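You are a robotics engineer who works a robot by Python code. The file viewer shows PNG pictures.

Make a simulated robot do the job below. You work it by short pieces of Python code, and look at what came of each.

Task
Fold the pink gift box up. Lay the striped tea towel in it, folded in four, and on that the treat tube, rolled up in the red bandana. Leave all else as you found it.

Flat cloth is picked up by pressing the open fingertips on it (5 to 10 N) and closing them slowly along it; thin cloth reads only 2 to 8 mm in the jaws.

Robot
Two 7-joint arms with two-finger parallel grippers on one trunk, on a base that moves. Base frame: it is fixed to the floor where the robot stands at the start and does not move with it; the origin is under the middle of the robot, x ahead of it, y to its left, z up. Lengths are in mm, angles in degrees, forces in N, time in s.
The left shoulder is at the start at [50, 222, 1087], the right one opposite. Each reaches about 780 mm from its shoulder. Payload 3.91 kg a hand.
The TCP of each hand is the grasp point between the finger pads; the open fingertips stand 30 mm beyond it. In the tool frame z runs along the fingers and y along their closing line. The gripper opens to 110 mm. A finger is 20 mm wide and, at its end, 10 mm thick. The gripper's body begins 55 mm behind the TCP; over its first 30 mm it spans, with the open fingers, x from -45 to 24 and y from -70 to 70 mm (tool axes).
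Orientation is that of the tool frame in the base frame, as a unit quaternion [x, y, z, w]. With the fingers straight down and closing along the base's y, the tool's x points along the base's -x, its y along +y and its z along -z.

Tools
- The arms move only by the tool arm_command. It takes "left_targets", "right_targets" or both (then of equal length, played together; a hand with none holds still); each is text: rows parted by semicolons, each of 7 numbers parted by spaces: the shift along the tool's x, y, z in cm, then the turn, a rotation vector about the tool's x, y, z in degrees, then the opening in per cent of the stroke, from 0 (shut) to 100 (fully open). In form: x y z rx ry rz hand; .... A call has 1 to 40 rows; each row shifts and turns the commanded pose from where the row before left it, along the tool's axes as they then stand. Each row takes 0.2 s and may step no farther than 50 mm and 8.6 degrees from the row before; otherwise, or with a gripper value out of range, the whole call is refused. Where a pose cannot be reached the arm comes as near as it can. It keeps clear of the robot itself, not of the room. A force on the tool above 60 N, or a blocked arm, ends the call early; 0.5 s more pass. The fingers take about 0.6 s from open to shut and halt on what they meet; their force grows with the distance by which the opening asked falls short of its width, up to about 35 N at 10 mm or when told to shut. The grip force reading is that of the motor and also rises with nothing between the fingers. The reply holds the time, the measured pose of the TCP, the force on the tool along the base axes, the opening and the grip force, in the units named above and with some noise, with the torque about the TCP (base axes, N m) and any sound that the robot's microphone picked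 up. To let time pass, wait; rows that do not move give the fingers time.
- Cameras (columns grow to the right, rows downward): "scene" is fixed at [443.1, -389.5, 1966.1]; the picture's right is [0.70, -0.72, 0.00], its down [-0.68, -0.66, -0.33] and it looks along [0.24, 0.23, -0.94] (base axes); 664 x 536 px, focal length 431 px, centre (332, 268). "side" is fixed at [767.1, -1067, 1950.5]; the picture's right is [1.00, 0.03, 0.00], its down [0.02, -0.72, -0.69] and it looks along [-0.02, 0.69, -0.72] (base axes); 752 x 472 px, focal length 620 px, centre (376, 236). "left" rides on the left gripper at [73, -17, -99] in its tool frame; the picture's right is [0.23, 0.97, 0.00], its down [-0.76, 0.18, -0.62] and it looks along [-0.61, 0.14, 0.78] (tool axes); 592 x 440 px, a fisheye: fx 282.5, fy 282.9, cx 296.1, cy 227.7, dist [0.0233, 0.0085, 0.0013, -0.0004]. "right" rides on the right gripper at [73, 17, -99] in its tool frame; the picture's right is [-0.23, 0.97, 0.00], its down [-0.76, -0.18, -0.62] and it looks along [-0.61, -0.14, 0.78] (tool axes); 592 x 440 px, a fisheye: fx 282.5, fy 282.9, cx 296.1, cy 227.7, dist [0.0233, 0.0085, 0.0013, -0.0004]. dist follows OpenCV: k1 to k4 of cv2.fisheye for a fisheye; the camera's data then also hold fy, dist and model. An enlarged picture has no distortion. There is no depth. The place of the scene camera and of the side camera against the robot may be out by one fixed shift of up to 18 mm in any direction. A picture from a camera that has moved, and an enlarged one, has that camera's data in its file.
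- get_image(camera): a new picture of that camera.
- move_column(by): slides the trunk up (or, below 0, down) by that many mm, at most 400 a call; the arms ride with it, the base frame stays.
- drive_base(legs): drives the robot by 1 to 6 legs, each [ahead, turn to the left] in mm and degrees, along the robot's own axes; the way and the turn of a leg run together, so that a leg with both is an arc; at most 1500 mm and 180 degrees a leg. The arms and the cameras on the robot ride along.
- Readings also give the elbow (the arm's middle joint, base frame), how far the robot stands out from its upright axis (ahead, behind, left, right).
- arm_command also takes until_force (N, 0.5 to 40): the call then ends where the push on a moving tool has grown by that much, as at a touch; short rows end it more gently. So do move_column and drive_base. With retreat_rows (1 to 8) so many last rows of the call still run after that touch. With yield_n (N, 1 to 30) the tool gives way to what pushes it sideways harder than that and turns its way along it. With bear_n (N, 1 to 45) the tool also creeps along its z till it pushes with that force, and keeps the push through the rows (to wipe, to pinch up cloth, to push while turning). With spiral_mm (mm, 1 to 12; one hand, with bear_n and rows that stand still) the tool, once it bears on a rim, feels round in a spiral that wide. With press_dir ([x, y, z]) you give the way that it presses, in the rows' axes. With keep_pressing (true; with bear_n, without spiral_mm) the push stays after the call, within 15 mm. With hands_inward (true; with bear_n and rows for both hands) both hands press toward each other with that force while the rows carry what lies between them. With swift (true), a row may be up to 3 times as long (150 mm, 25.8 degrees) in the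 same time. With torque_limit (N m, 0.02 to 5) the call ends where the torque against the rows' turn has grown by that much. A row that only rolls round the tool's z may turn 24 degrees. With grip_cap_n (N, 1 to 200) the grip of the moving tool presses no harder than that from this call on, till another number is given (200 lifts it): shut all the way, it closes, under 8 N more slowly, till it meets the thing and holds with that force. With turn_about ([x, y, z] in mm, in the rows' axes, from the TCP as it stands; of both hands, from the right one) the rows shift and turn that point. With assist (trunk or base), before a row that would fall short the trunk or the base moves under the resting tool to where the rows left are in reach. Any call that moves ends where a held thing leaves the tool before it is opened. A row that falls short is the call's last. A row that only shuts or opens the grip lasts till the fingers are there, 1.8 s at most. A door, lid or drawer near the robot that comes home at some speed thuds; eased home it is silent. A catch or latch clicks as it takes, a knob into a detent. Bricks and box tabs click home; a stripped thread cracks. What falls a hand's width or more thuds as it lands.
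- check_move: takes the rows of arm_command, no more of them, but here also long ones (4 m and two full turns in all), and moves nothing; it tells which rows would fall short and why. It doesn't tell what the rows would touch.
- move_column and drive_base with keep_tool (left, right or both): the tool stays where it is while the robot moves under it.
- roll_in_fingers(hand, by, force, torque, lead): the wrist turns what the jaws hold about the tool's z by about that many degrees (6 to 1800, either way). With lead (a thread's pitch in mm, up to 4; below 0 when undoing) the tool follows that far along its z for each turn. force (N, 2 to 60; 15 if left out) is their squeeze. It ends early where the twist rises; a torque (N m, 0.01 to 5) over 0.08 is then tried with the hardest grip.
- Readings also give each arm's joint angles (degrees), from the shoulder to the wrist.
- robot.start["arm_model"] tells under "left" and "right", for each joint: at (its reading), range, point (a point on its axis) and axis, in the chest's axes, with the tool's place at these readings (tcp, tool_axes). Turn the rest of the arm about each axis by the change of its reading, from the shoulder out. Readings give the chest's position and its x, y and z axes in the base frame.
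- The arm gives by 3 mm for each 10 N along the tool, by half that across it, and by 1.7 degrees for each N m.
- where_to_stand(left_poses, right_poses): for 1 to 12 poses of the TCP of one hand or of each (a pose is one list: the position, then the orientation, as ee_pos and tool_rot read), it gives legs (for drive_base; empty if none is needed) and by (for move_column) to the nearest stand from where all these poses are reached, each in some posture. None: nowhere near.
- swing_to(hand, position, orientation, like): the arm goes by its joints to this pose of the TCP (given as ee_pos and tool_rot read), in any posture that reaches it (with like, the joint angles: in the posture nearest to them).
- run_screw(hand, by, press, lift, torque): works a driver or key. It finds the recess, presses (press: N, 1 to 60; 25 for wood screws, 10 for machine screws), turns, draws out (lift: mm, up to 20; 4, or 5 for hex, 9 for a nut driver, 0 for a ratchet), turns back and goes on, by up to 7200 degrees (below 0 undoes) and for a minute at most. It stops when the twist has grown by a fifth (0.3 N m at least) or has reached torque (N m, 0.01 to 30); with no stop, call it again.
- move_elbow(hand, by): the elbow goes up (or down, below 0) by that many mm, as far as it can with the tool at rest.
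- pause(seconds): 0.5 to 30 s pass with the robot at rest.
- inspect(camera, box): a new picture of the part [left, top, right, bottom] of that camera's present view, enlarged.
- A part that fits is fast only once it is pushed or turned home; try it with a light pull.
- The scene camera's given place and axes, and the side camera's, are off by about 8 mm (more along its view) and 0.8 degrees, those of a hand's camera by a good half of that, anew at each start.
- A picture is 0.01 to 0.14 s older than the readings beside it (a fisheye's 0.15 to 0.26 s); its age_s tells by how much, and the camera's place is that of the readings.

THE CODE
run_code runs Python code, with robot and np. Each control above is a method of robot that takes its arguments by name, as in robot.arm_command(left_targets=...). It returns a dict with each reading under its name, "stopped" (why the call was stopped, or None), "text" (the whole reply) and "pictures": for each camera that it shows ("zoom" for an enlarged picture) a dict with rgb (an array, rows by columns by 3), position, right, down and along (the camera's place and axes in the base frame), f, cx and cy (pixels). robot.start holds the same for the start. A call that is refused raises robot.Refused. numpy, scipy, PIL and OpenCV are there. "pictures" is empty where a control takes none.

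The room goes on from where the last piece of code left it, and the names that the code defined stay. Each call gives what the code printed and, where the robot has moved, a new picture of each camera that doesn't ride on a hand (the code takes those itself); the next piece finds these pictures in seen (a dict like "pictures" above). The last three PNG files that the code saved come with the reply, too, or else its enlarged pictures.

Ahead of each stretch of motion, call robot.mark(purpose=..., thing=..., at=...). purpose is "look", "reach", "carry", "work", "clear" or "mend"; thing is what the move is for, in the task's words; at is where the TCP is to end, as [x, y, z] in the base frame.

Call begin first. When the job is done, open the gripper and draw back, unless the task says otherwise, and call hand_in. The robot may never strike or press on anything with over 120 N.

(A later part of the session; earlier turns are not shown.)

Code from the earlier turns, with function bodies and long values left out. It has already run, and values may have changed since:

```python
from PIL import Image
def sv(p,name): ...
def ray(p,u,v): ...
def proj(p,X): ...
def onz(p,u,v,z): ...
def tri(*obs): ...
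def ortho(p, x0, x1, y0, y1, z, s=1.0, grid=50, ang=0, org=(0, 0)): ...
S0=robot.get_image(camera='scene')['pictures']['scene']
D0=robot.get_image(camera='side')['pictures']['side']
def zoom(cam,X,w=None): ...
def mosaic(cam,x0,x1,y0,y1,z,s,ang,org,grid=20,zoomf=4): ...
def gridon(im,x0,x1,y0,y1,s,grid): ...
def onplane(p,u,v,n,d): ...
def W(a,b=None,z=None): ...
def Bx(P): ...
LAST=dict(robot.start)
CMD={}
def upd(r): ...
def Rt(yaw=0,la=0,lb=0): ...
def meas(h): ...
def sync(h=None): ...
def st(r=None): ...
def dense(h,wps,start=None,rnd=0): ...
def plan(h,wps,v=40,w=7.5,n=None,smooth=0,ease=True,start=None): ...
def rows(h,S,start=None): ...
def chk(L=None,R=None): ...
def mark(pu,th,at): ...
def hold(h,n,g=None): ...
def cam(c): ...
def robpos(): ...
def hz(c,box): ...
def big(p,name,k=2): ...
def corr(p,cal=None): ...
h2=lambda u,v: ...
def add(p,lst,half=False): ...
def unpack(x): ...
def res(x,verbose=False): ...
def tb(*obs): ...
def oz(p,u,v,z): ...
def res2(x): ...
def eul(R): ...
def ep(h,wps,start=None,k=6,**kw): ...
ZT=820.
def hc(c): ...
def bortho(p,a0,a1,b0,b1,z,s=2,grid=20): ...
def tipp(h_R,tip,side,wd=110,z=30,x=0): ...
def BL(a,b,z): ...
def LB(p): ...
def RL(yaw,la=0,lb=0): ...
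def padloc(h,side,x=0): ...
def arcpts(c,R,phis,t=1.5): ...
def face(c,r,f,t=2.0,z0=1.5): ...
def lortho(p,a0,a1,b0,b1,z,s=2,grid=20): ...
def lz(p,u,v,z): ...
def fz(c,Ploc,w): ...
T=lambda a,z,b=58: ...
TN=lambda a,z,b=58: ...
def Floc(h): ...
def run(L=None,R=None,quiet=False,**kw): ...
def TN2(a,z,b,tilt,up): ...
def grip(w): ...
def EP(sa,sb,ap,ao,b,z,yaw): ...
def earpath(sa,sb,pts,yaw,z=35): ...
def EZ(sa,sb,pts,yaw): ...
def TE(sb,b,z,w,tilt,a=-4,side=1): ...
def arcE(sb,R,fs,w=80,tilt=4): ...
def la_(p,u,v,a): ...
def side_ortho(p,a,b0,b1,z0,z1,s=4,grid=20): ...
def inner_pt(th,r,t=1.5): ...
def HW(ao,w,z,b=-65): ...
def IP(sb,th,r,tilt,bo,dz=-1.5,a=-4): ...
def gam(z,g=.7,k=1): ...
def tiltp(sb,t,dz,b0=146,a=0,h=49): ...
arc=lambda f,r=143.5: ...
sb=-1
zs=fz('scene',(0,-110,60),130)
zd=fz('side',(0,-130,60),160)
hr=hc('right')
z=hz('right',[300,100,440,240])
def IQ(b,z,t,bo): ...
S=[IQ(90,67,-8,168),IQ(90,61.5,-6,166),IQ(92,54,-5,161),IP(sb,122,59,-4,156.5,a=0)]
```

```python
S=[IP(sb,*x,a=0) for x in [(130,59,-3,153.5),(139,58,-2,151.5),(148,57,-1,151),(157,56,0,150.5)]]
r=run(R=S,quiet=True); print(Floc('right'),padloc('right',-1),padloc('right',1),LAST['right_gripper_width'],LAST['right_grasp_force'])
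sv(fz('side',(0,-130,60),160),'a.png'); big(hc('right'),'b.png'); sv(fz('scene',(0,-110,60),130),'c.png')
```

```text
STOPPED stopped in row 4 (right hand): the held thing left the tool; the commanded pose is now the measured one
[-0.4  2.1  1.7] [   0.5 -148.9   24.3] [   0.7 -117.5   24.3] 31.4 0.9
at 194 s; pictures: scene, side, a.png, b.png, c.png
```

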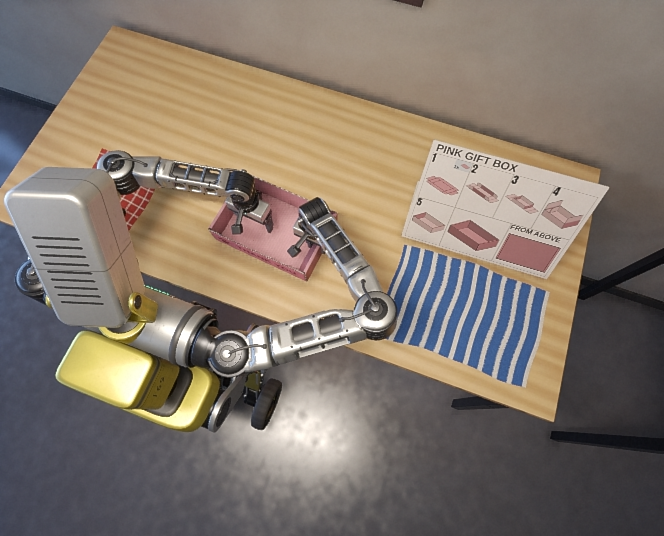

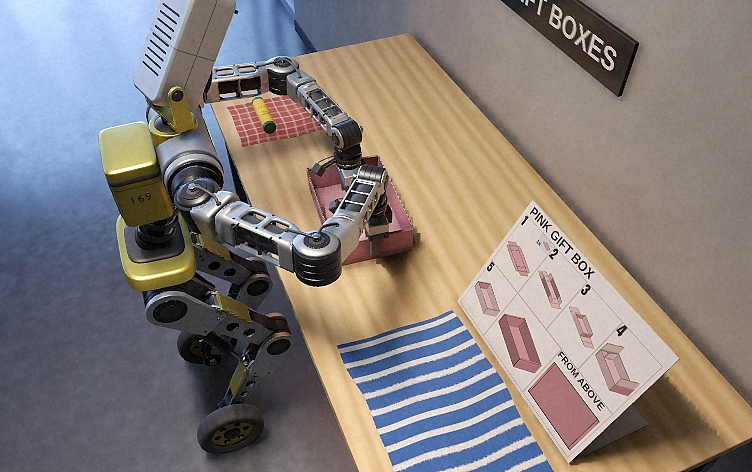

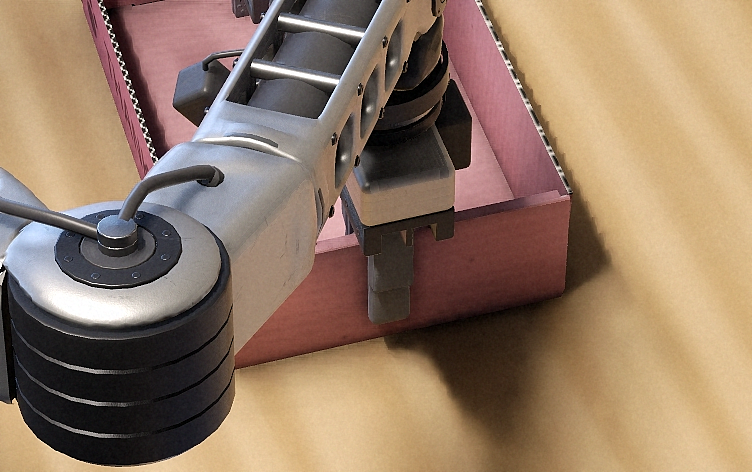

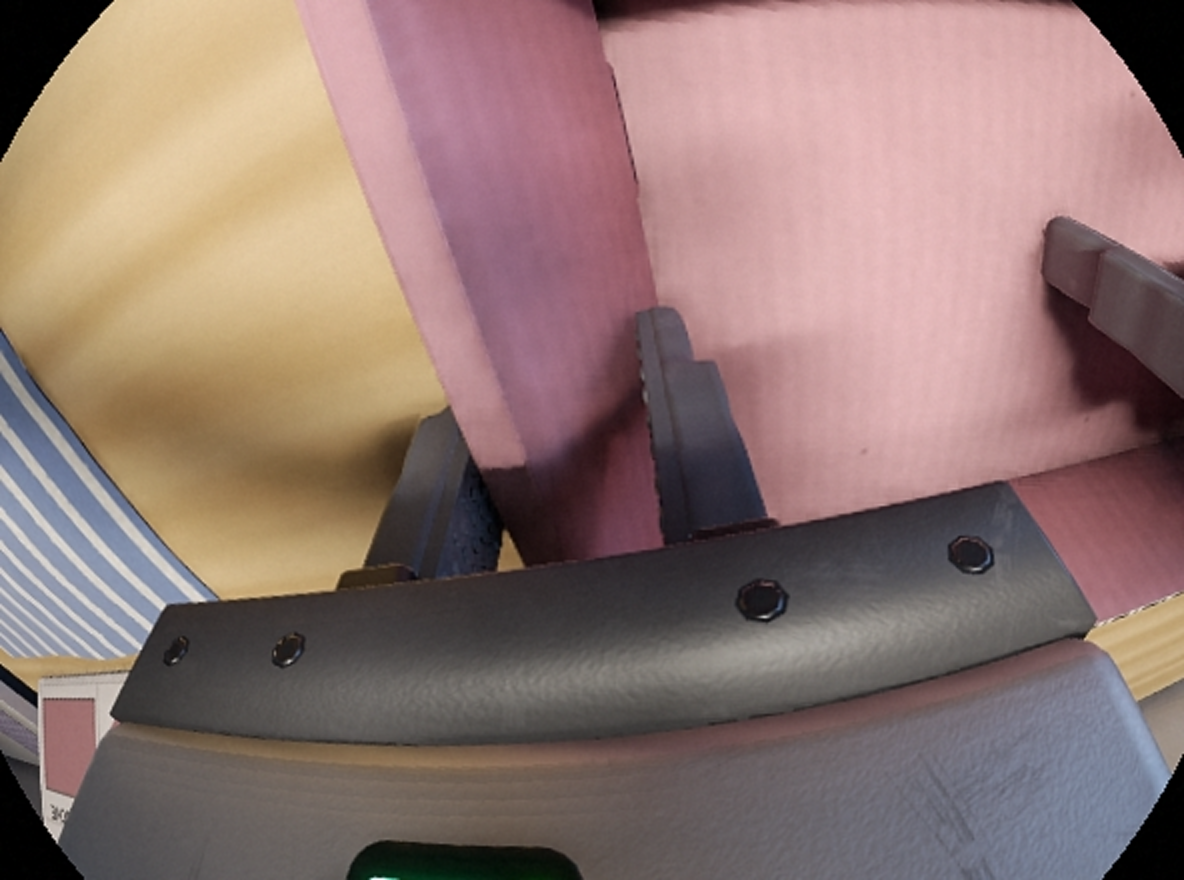

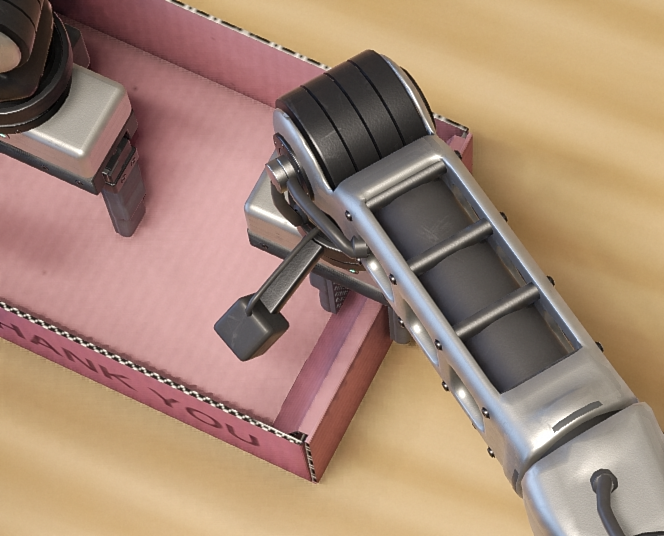

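```python
S=[TE(sb,150.5,24.5,25,1,a=0),TE(sb,150.8,25,19,2,a=0),TE(sb,151,26,13,3,a=0),TE(sb,151,26.5,7,3,a=0)]
S+=[(S[-1][0],S[-1][1],grip(2))]*2
r=run(R=S,grip_cap_n=22); print(Floc('right'),padloc('right',-1),padloc('right',1),LAST['right_gripper_width'],LAST['right_grasp_force'])
sv(fz('side',(0,-130,60),160),'a.png'); big(hc('right'),'b.png'); big(hc('left'),'c.png')
```

```text
off right [ 0.2  3.5 -0.5]
left p [-87.5  54.1 852.6] z [0.01, -0.0, -1.0] x [-1.0, 0.1, -0.01] F [-1.4 -4.8 25.7] w 87.6 g 0.0 j [86, 3, -93, 82, 87, -86, 73] elb [-163, 332, 1063]
right p [-105.5 -156.2  876.1] z [0.01, 0.07, -1.0] x [-1.0, 0.1, -0.0] F [ 1.2 11.  -0.4] w 21.1 g 17.5 j [99, 64, -105, 112, -86, 79, -128] elb [-314, -367, 1103]
  > time_s: 195.1
  > right joints allow a turn about the tool's z of: [300.0, -40.0]
[ 0.1 11.  -0.4] [  -0.1 -153.9   25.4] [  -0.1 -132.9   26.9] 21.1 17.5
at 196 s; pictures: scene, side, a.png, b.png, c.png
```

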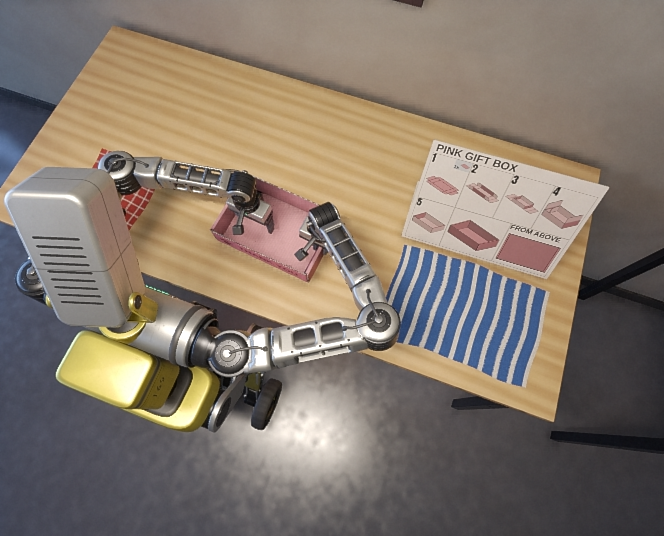

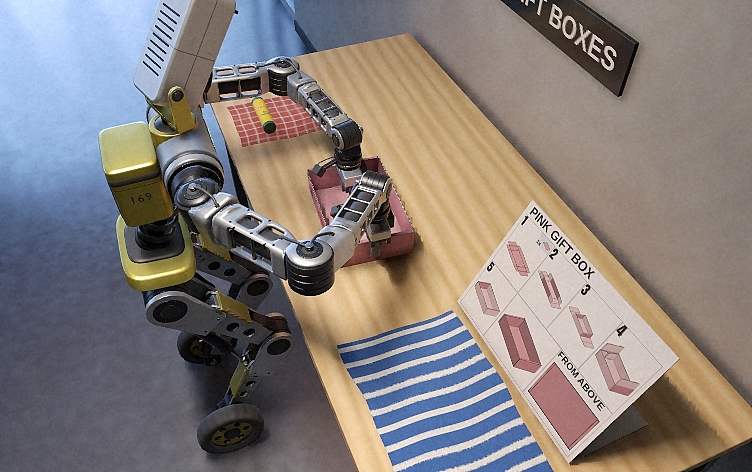

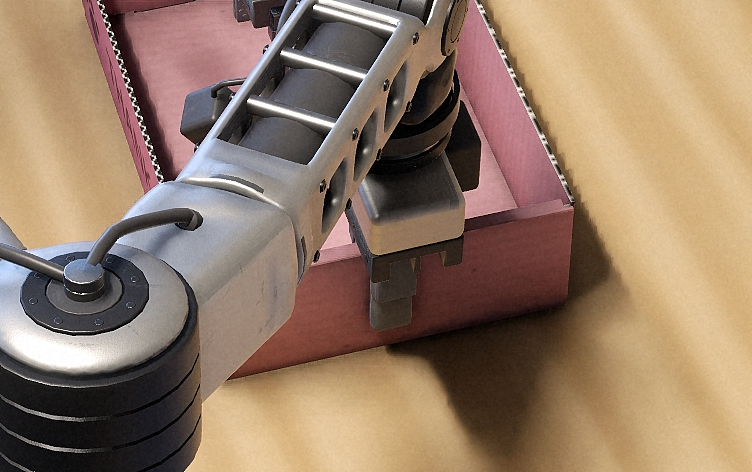

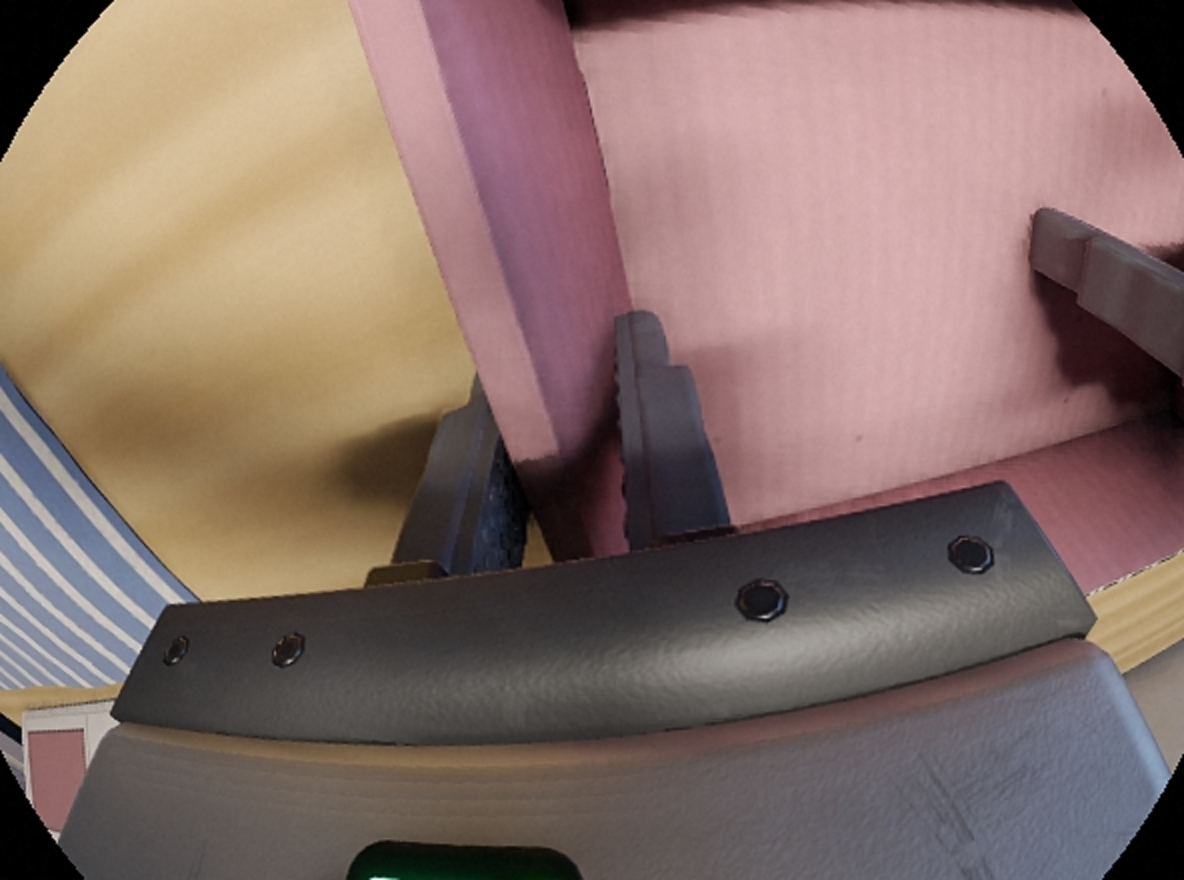

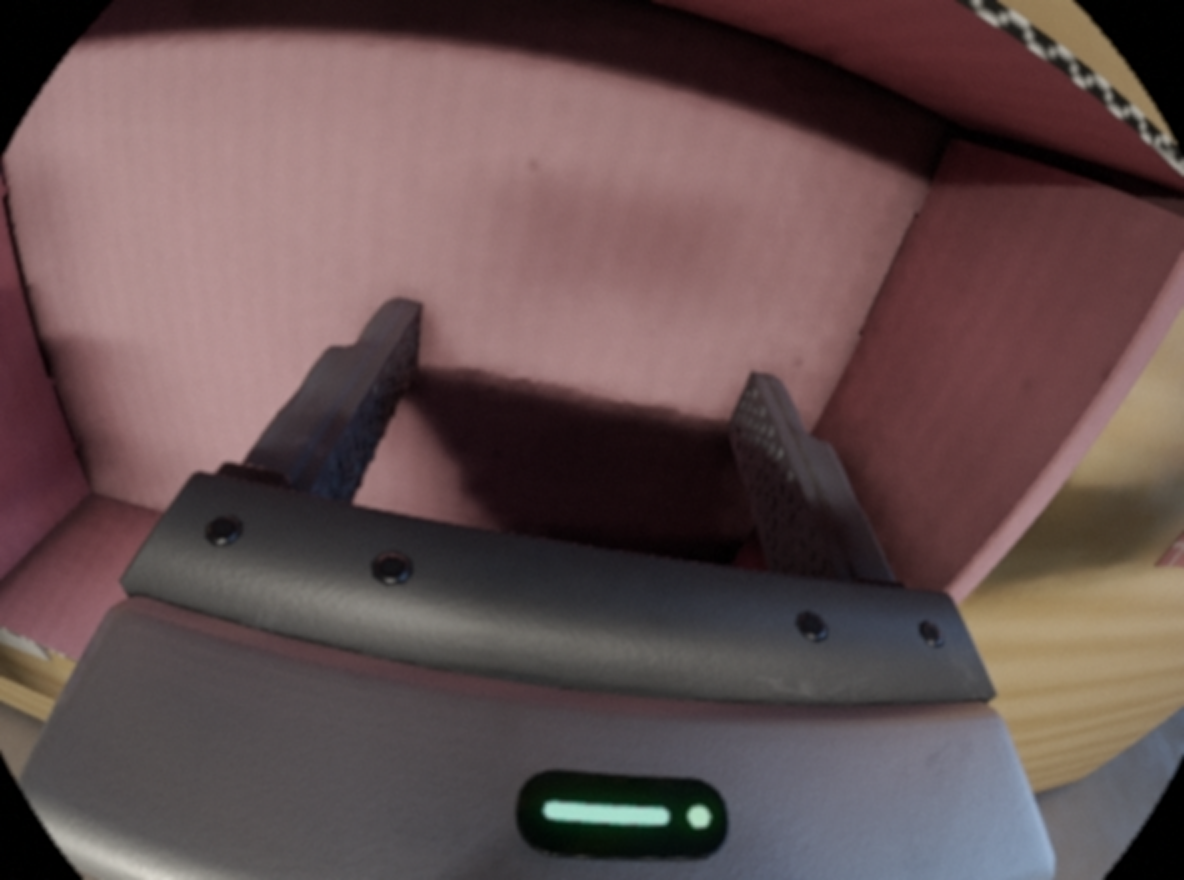

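```python
def TG(bo,z,w,t): 
    s=TE(sb,bo,z,w,t,a=0); return (s[0],s[1],grip(2))
S=[TG(153.5,26.5,20,6),TG(153.5,27.5,18,8),TG(153.5,28,15,8)]
S+=[S[-1]]*2
r=run(R=S,grip_cap_n=24); print(Floc('right'),padloc('right',-1),padloc('right',1),LAST['right_gripper_width'],LAST['right_grasp_force'])
sv(fz('side',(0,-130,60),160),'a.png'); big(hc('right'),'b.png')
```

```text
off right [-0.1  0.  -2.1]
left p [-87.4  54.1 852.6] z [0.01, -0.0, -1.0] x [-1.0, 0.1, -0.01] F [-1.5 -3.4 26. ] w 87.6 g 0.2 j [86, 3, -93, 82, 87, -86, 73] elb [-163, 332, 1063]
right p [-105.9 -160.8  876.7] z [0.02, 0.14, -0.99] x [-0.99, 0.1, -0.0] F [ 0.7  3.8 -4.2] w 15.6 g 20.5 j [98, 66, -104, 111, -84, 77, -131] elb [-326, -374, 1099]
  > time_s: 196.6
  > right joints allow a turn about the tool's z of: [300.0, -40.0]
[ 0.3  3.9 -4.2] [  -0.  -153.7   25.9] [   0.  -138.2   28.1] 15.6 20.5
at 197 s; pictures: scene, side, a.png, b.png
```

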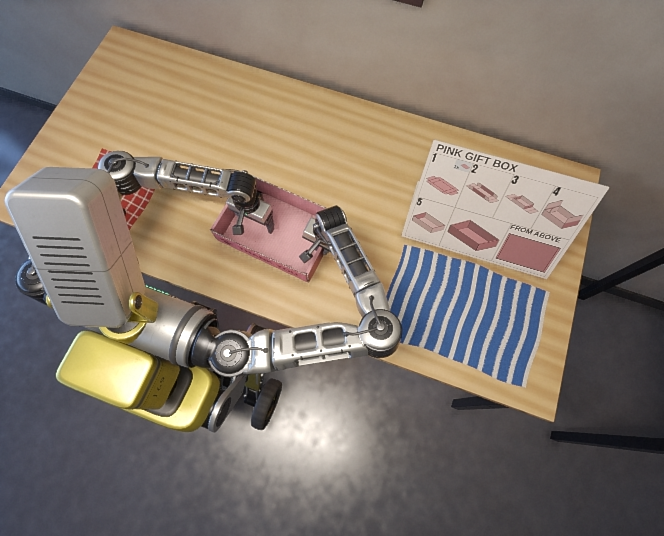

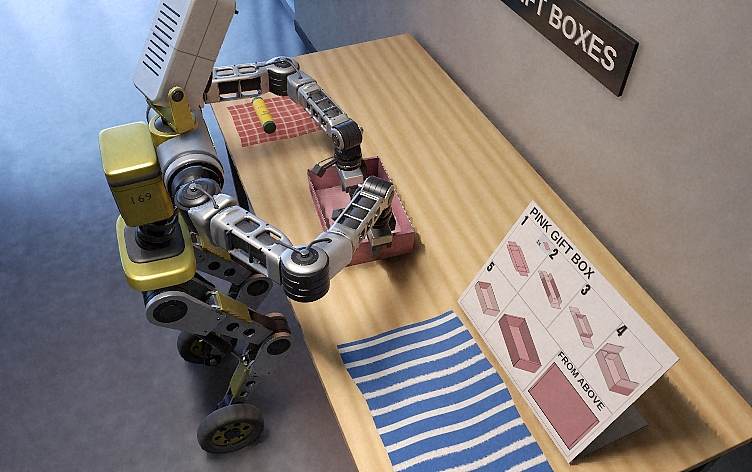

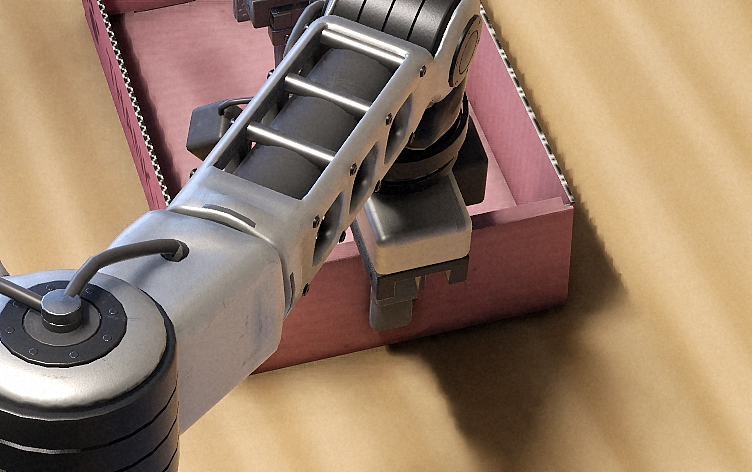

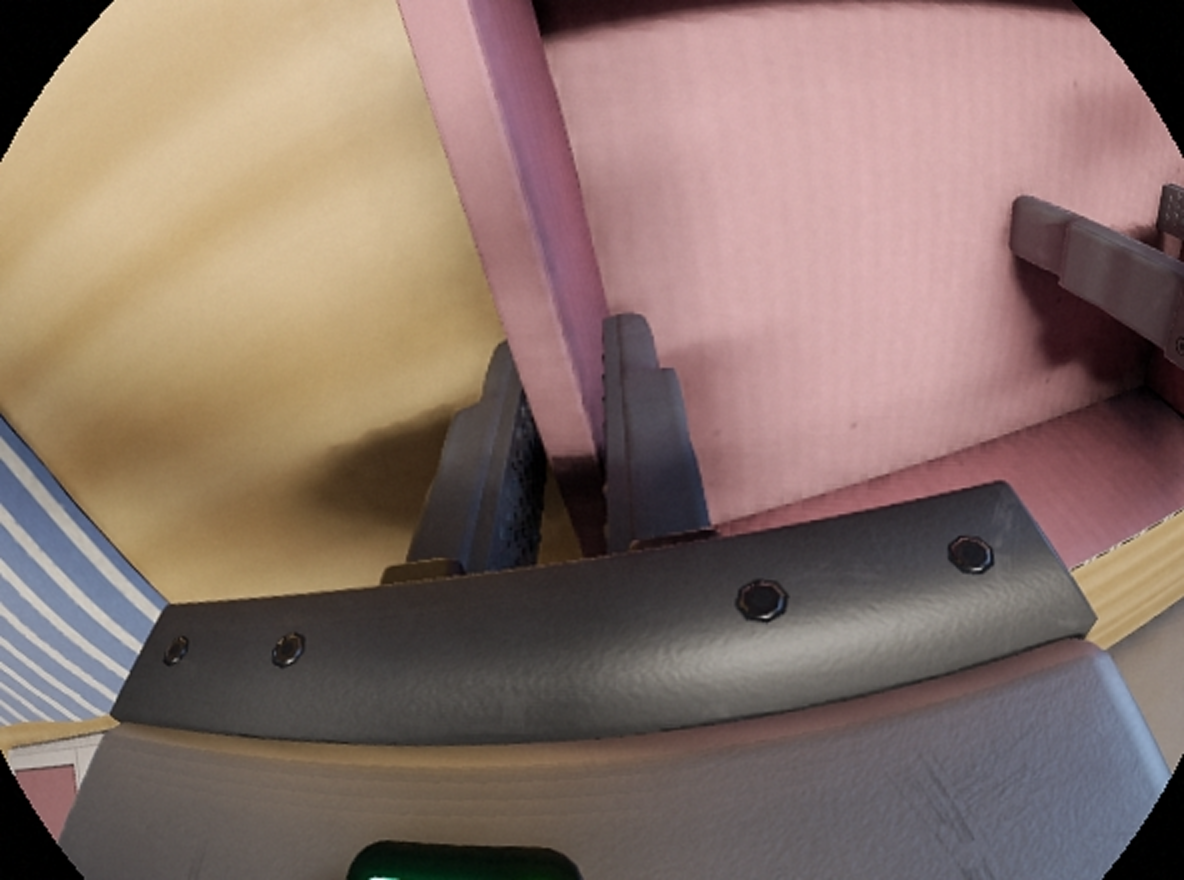

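```python
S=[TG(153.3,29,13.5,6),TG(153,30,11.5,4),TG(153,30,10,2)]
S+=[S[-1]]*2
r=run(R=S); print(Floc('right'),padloc('right',-1),padloc('right',1),LAST['right_gripper_width'],LAST['right_grasp_force'])
sv(fz('side',(0,-130,60),160),'a.png'); big(hc('right'),'b.png');  sv(hz('left',[0,60,120,280]),'c.png')
```

```text
off right [-0.1 -0.3 -2.1]
left p [-87.4  54.1 852.6] z [0.01, -0.0, -1.0] x [-1.0, 0.1, -0.01] F [-1.7 -3.8 25.7] w 87.6 g 0.1 j [86, 3, -93, 82, 87, -86, 73] elb [-163, 332, 1063]
right p [-105.7 -160.   878.1] z [0.0, 0.03, -1.0] x [-0.99, 0.1, -0.0] F [-0.9  2.6 -5.9] w 9.8 g 20.1 j [99, 63, -105, 112, -87, 81, -126] elb [-311, -365, 1103]
  > time_s: 198.3
  > right joints allow a turn about the tool's z of: [300.0, -40.0]
[-1.2  2.5 -5.9] [  -0.  -153.4   28. ] [   0.  -143.6   28.3] 9.8 20.1
at 198 s; pictures: scene, side, a.png, b.png, c.png
```

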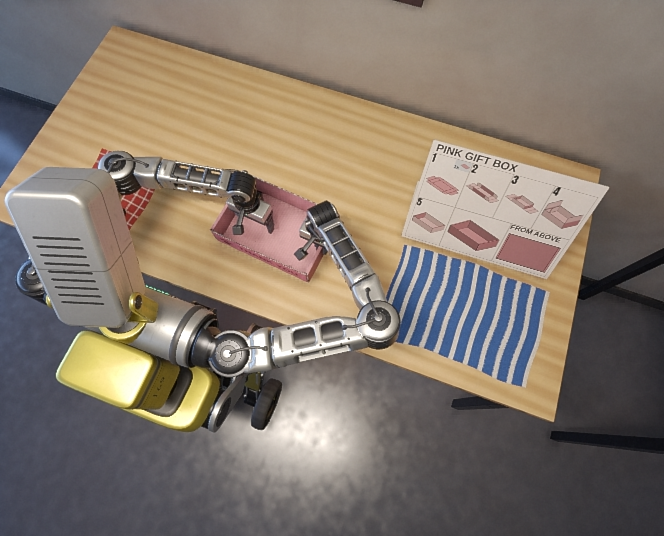

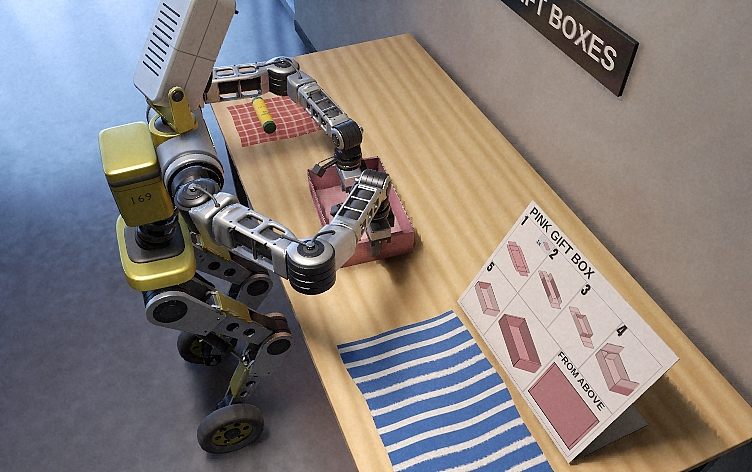

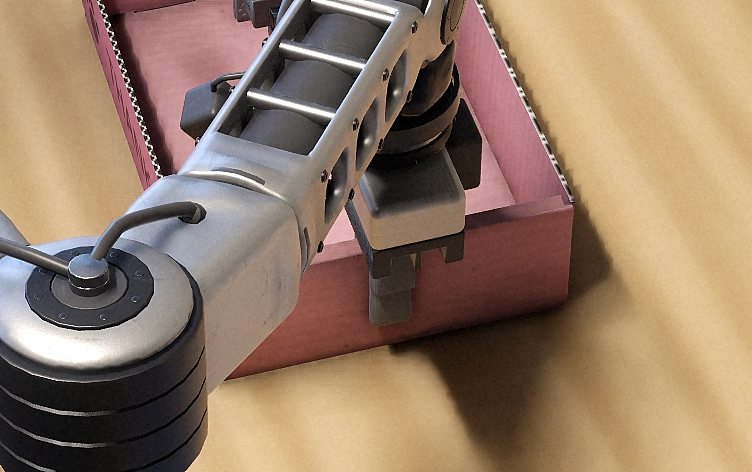

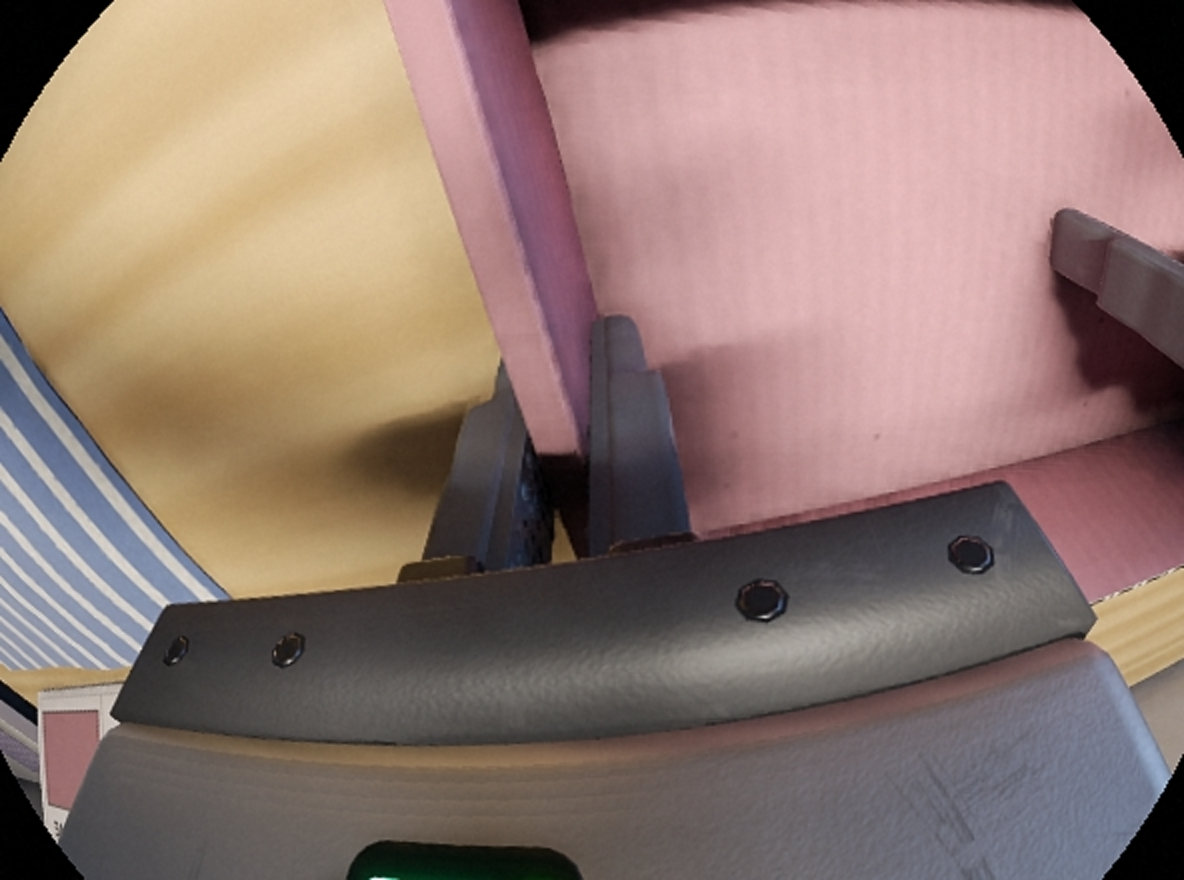

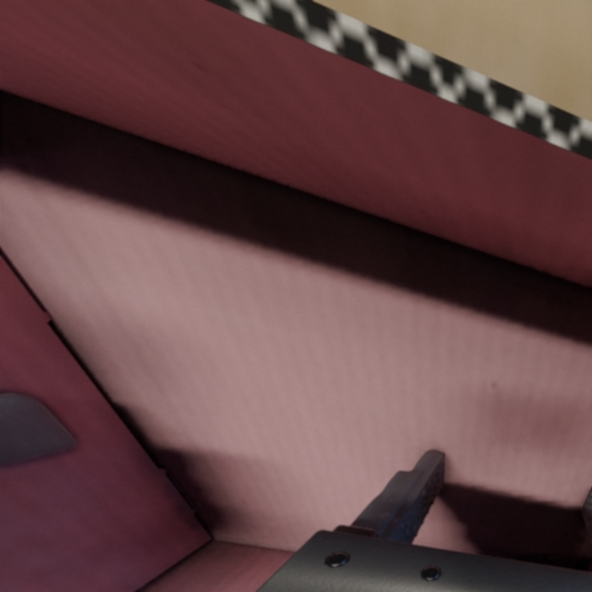

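```python
mark('work','pink gift box: seat the right tabs',BL(0,-136,52))
S=[tiltp(sb,t,dz,b0=149,h=57.5) for t,dz in [(0,-.5),(-2,-1.5),(-5,-2.5),(-8,-3.2),(-11,-3.8),(-12.5,-4.2)]]
r=run(R=S,grip_cap_n=22); print(Floc('right'),padloc('right',-1),padloc('right',1),LAST['right_gripper_width'],LAST['right_grasp_force'])
sv(fz('side',(0,-130,60),160),'a.png'); big(hc('right'),'b.png');  sv(hz('left',[0,60,120,280]),'c.png')
```

```text
off right [ 0.7 -6.4  4.4]
left p [-86.8  56.9 852.6] z [0.01, -0.0, -1.0] x [-1.0, 0.09, -0.01] F [-0.8  2.2 23.6] w 88.3 g 0.1 j [86, 4, -93, 82, 87, -86, 73] elb [-163, 335, 1063]
right p [-103.8 -153.7  876.3] z [-0.02, -0.19, -0.98] x [-0.99, 0.1, -0.0] F [ -1.6 -17.4  11.3] w 17.0 g 21.9 j [100, 54, -107, 111, -93, 89, -118] elb [-276, -340, 1111]
  > time_s: 200.1
  > right joints allow a turn about the tool's z of: [290.0, -50.0]
  > heard: click, click
[  0.1 -17.5  11.3] [   1.3 -156.8   28.4] [   1.4 -140.1   25.2] 17.0 21.9
at 200 s; pictures: scene, side, a.png, b.png, c.png
```

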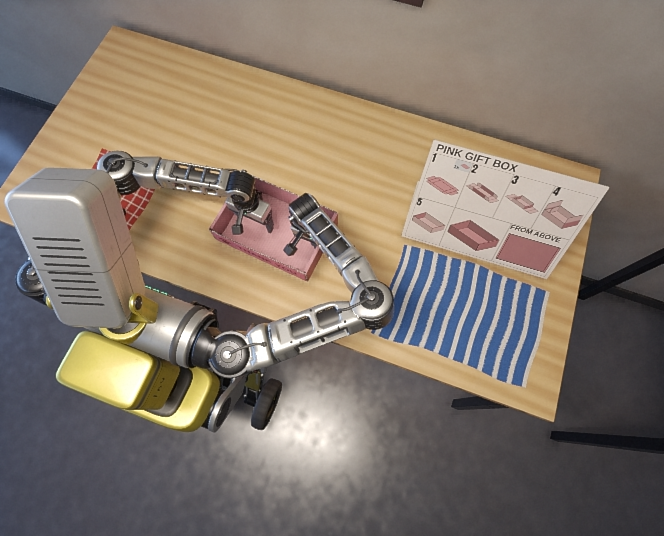

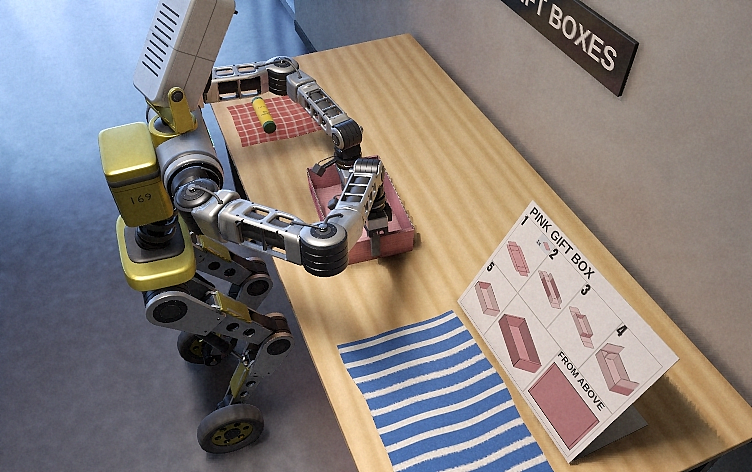

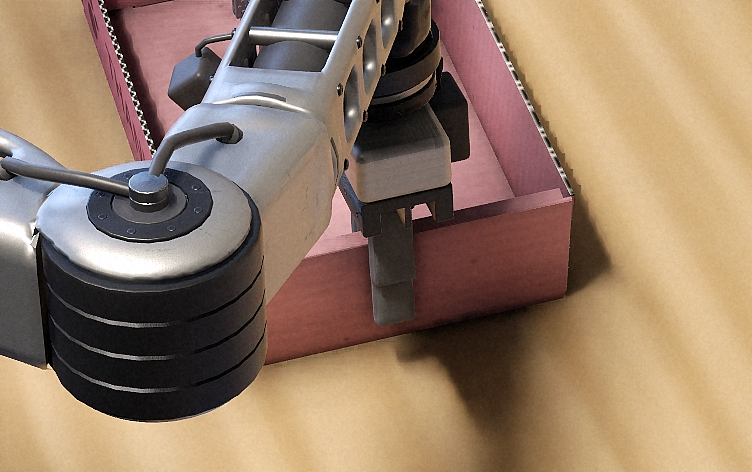

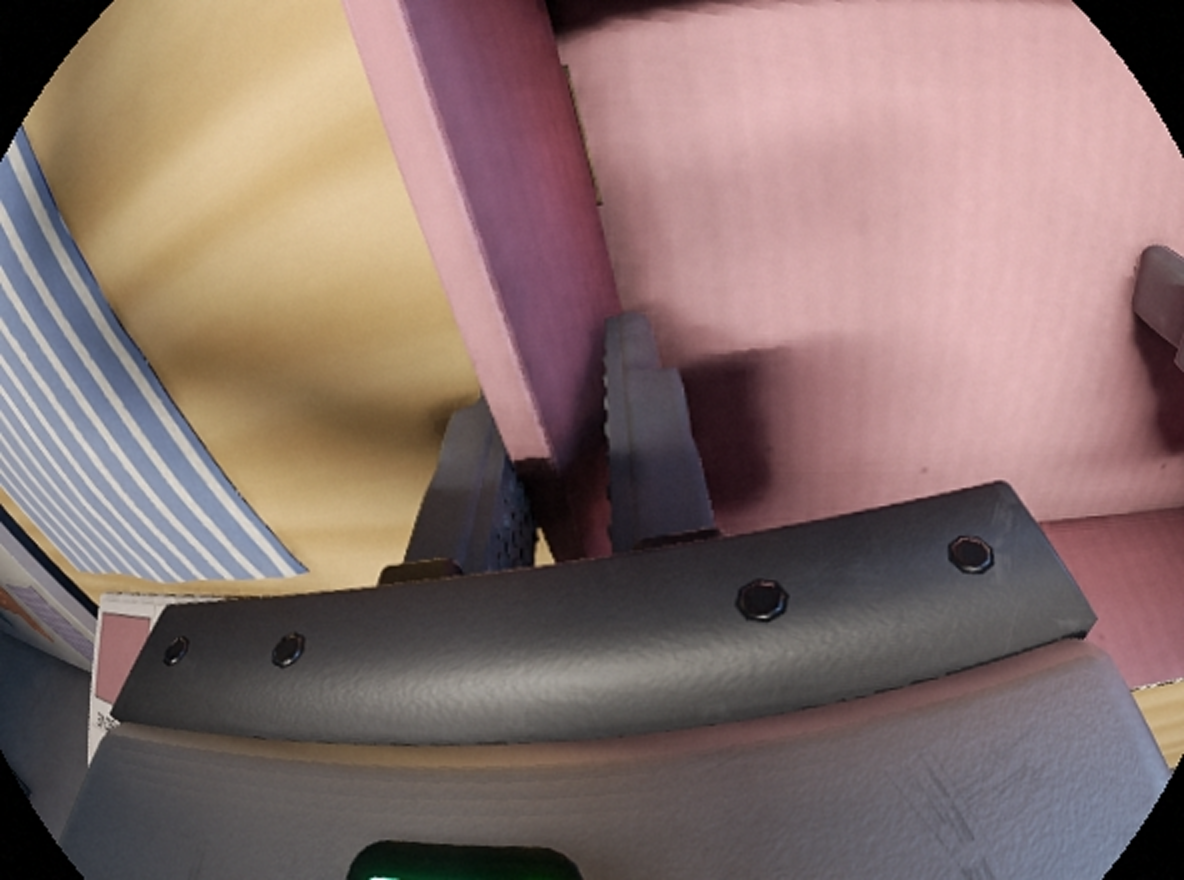

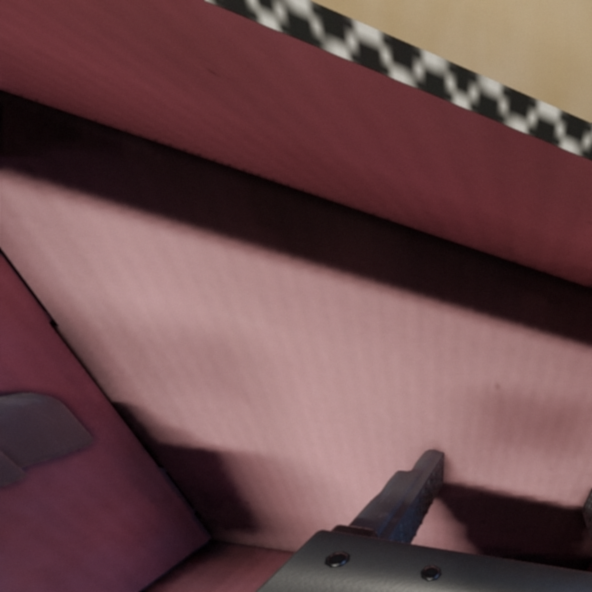

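```python
def fzt(c,P,w):
    p=S0 if c=='scene' else D0; u,v=proj(corr(p),W(np.array(P,float))); Wd,H=(664,536) if c=='scene' else (752,472); h=w*H/Wd
    l=min(max(0,u-w/2),Wd-w); t=min(max(0,v-h/2),H-h)
    z=robot.inspect(camera=c,box=[int(l),int(t),int(l+w),int(t+h)])['pictures']['zoom']; z['name']=c; return z
zs=fzt('scene',(-130,-567,ZT),220)
Image.fromarray(bortho(zs,-340,60,-820,-320,ZT+1,s=2,grid=20)).save('a.png')
s=hc('scene'); Image.fromarray(bortho(s,-1400,100,-1400,500,0,s=.5,grid=100)).save('b.png')
sv(zs,'c.png')
print({k:v for k,v in LAST.items() if 'stand' in k or 'chest' in k or 'trunk' in k})
print([ (j['range']) for j in robot.start['arm_model']['right']['joints']] if 'joints' in robot.start['arm_model']['right'] else robot.start['arm_model']['right'])
```

```text
{'trunk travel left (down, up)': [-325.0, 157.0], 'stands out': [470.0, 290.0, 290.0, 520.0], 'chest position': [254.9, 22.6, 1083.5], 'chest axes': [[0.9147, 0.4042, 0.0027], [-0.4042, 0.9147, 0.0008], [-0.0021, -0.0018, 1.0]]}
{'at': [123.97, 31.15, -95.09, 98.58, -59.14, 97.69, -111.25], 'range': [[-66.0, 170.0], [-23.0, 147.0], [-147.0, 147.0], [2.0, 144.0], [-164.0, 164.0], [-115.0, 115.0], [-172.0, 172.0]], 'point': [[50.0, -157.8, 0.0], [50.0, -222.2, 0.0], [113.4, -268.4, 42.7], [270.8, -359.1, 146.6], [319.9, -282.0, 169.6], [391.6, -101.9, 197.2], [391.5, -101.4, 142.2]], 'axis': [[0.0, -1.0, 0.0], [0.5587, 0.0, -0.8294], [0.7098, -0.5173, 0.4781], [-0.5184, 0.0759, 0.8517], [0.3657, 0.92, 0.1406], [-0.9295, 0.3689, 0.0037], [-0.0009, 0.0077, -1.0]], 'slides': [False, False, False, False, False, False, False], 'tcp': [391.4, -100.4, 7.2], 'tool_axes': [[-1.0, 0.0069, 0.0009], [0.0069, 0.9999, 0.0077], [-0.0009, 0.0077, -1.0]]}
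at 200 s; pictures: a.png, b.png, c.png
```

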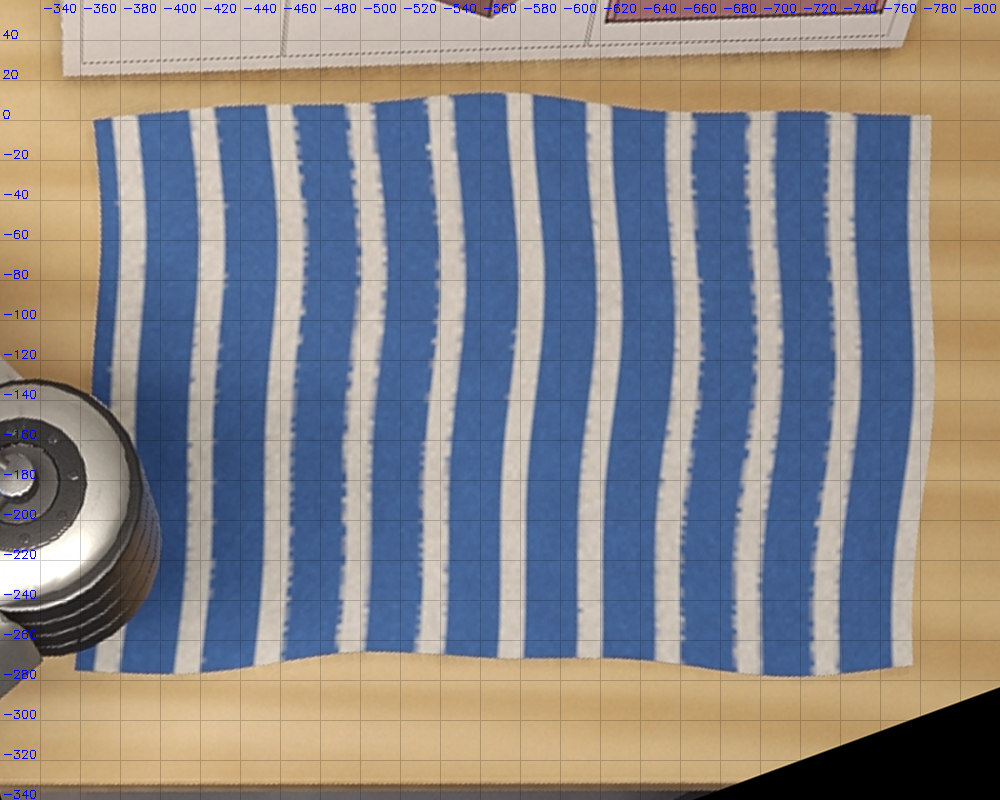

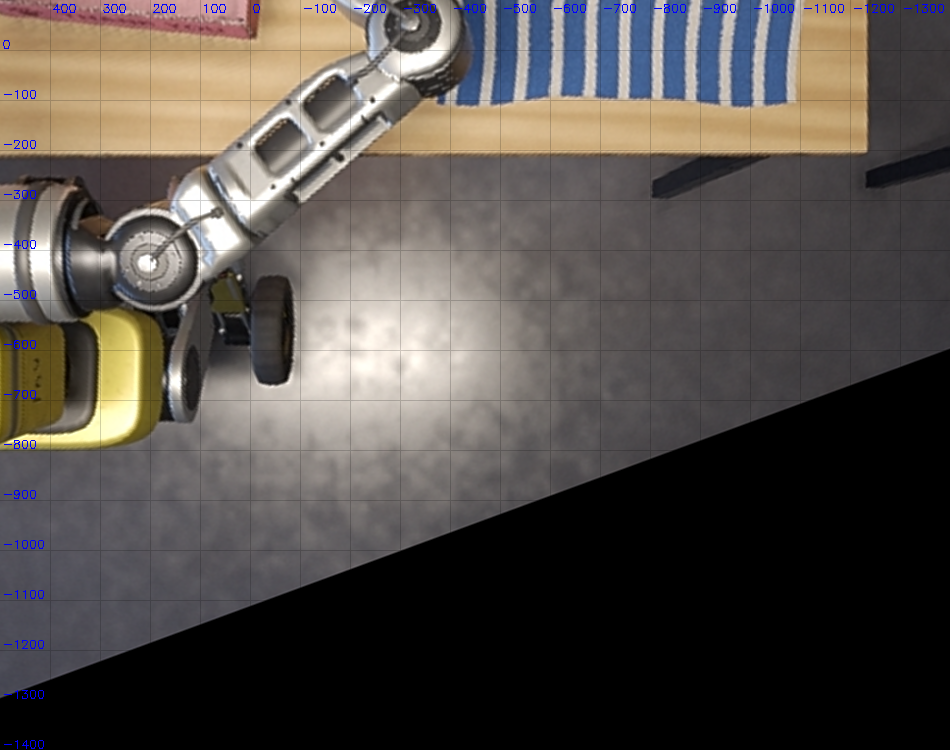

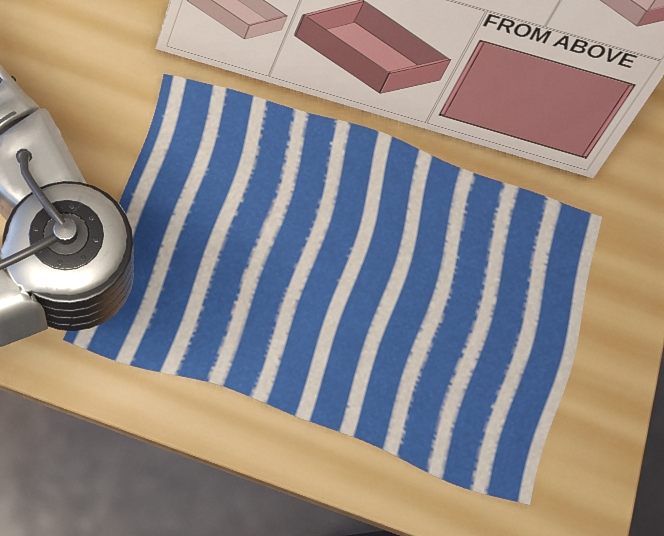

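```python
def chkw(Lw,Rw):
    # long rows, waypoints (pos,Rot,grip)
    return chk(L=Lw,R=Rw)
cur=robpos(); print(cur)
def test(bs,far,aS=-513,tilt=25):
    d=np.array([cur[0][0]-aS,cur[0][1]-bs,0])
    def seq(a,b,da):
        P=lambda a_,b_,z_:np.array([a_,b_,ZT+z_])+d
        return [(P(a,b,170),Rt(0),55),(P(a,b,30),Rt(0),55),(P(a+da,b,130),Rt(0),0),(P(a+da,b,235),Rt(0),0),(P(a+da,b+90,150),Rt(0,0,tilt/2),0),(P(a+da,b+193,40),Rt(0,0,tilt),0),(P(a+da,b+240,130),Rt(0,0,tilt),0)]
    F=seq(-8,-575,-10); N=seq(-248,-568,-10)
    up=lambda h:[(CMD[h][0]+[0,0,130],Rt(0),40)]
    L,R=(F,N) if far=='left' else (N,F)
    print('---',bs,far); chk(L=up('left')+L,R=up('right')+R)
for bs,far in [(-500,'left'),(-470,'left'),(-470,'right'),(-420,'right')]: test(bs,far)
```

```text
(array([-512.3,  111.4]), 0.0)
--- -500 left
right hand would fall short: row 7, 8 (row 7: joint 2, 6 at its end (1 is at the shoulder); short by 4.0 mm and 0.0 degrees; no clear posture reaches the last pose from here; with assist the robot looks for a place from which the rows are in reach)
--- -470 left
right hand would fall short: row 8 (row 8: joint 2, 6 at its end (1 is at the shoulder); short by 46.0 mm and 0.0 degrees; no clear posture reaches the last pose from here; with assist the robot looks for a place from which the rows are in reach)
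--- -470 right
left hand would fall short: row 8 (row 8: joint 4 at its end (1 is at the shoulder); short by 102.0 mm and 0.0 degrees; the last pose is in reach with the trunk moved by -100.0 mm; with assist the robot looks for a place from which the rows are in reach)
right hand would fall short: row 7, 8 (row 7: joint 2 at its end (1 is at the shoulder); short by 27.0 mm and 2.0 degrees; no clear posture reaches the last pose from here; with assist the robot looks for a place from which the rows are in reach)
--- -420 right
left hand would fall short: row 8 (row 8: joint 4 at its end (1 is at the shoulder); short by 53.0 mm and 0.0 degrees; the last pose is in reach with the trunk moved by -50.0 mm; with assist the robot looks for a place from which the rows are in reach)
right hand would fall short: row 8 (row 8: joint 2 at its end (1 is at the shoulder); short by 44.0 mm and 0.0 degrees; no clear posture reaches the last pose from here; it does with the base 200.0 mm ahead and 0.0 to the left and the trunk moved by -150.0; with assist the robot looks for a place from which the rows are in reach)
at 200 s; pictures: scene, side
```

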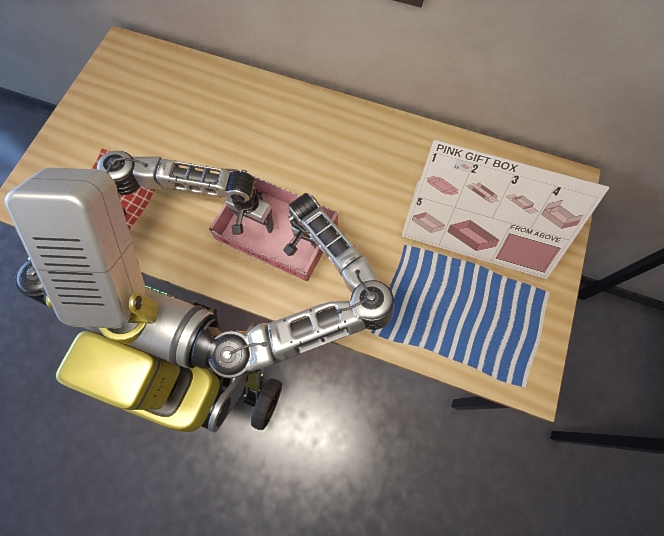

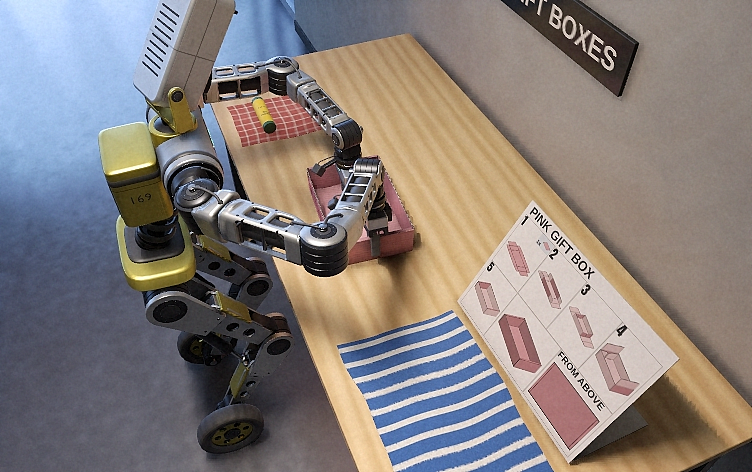

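```python
pL,RLm=meas('left'); CMD['left']=(pL-[0,0,12.5],CMD['left'][1])
BS=-475.; DB=robpos()[0][1]-BS
L=plan('left',[(pL+[0,0,100],CMD['left'][1],75),(np.array([-20,-575+DB+10,ZT+165]),Rt(0),55),(np.array([-12,-575+DB,ZT+170]),Rt(0),55)],v=35,smooth=.8)
R0=[(BL(0,-145,55),RL(0,0,6),grip(30)),(BL(0,-148.5,62),RL(0,0,0),grip(36))]
R=R0+plan('right',[(BL(0,-148.5,125),RL(0),grip(38)),(np.array([-235,-120,ZT+160]),Rt(0),55),(np.array([-248,-568+DB,ZT+170]),Rt(0),55)],v=42,smooth=.8,start=R0[-1][:2])
R=R0+[(p,Q,max(g,grip(36))) for p,Q,g in R[2:]]
L=hold('left',1)+L
print(len(L),len(R)); c=chk(L,R)
```

```text
8 12
every row is in reach
at 200 s; pictures: scene, side
```

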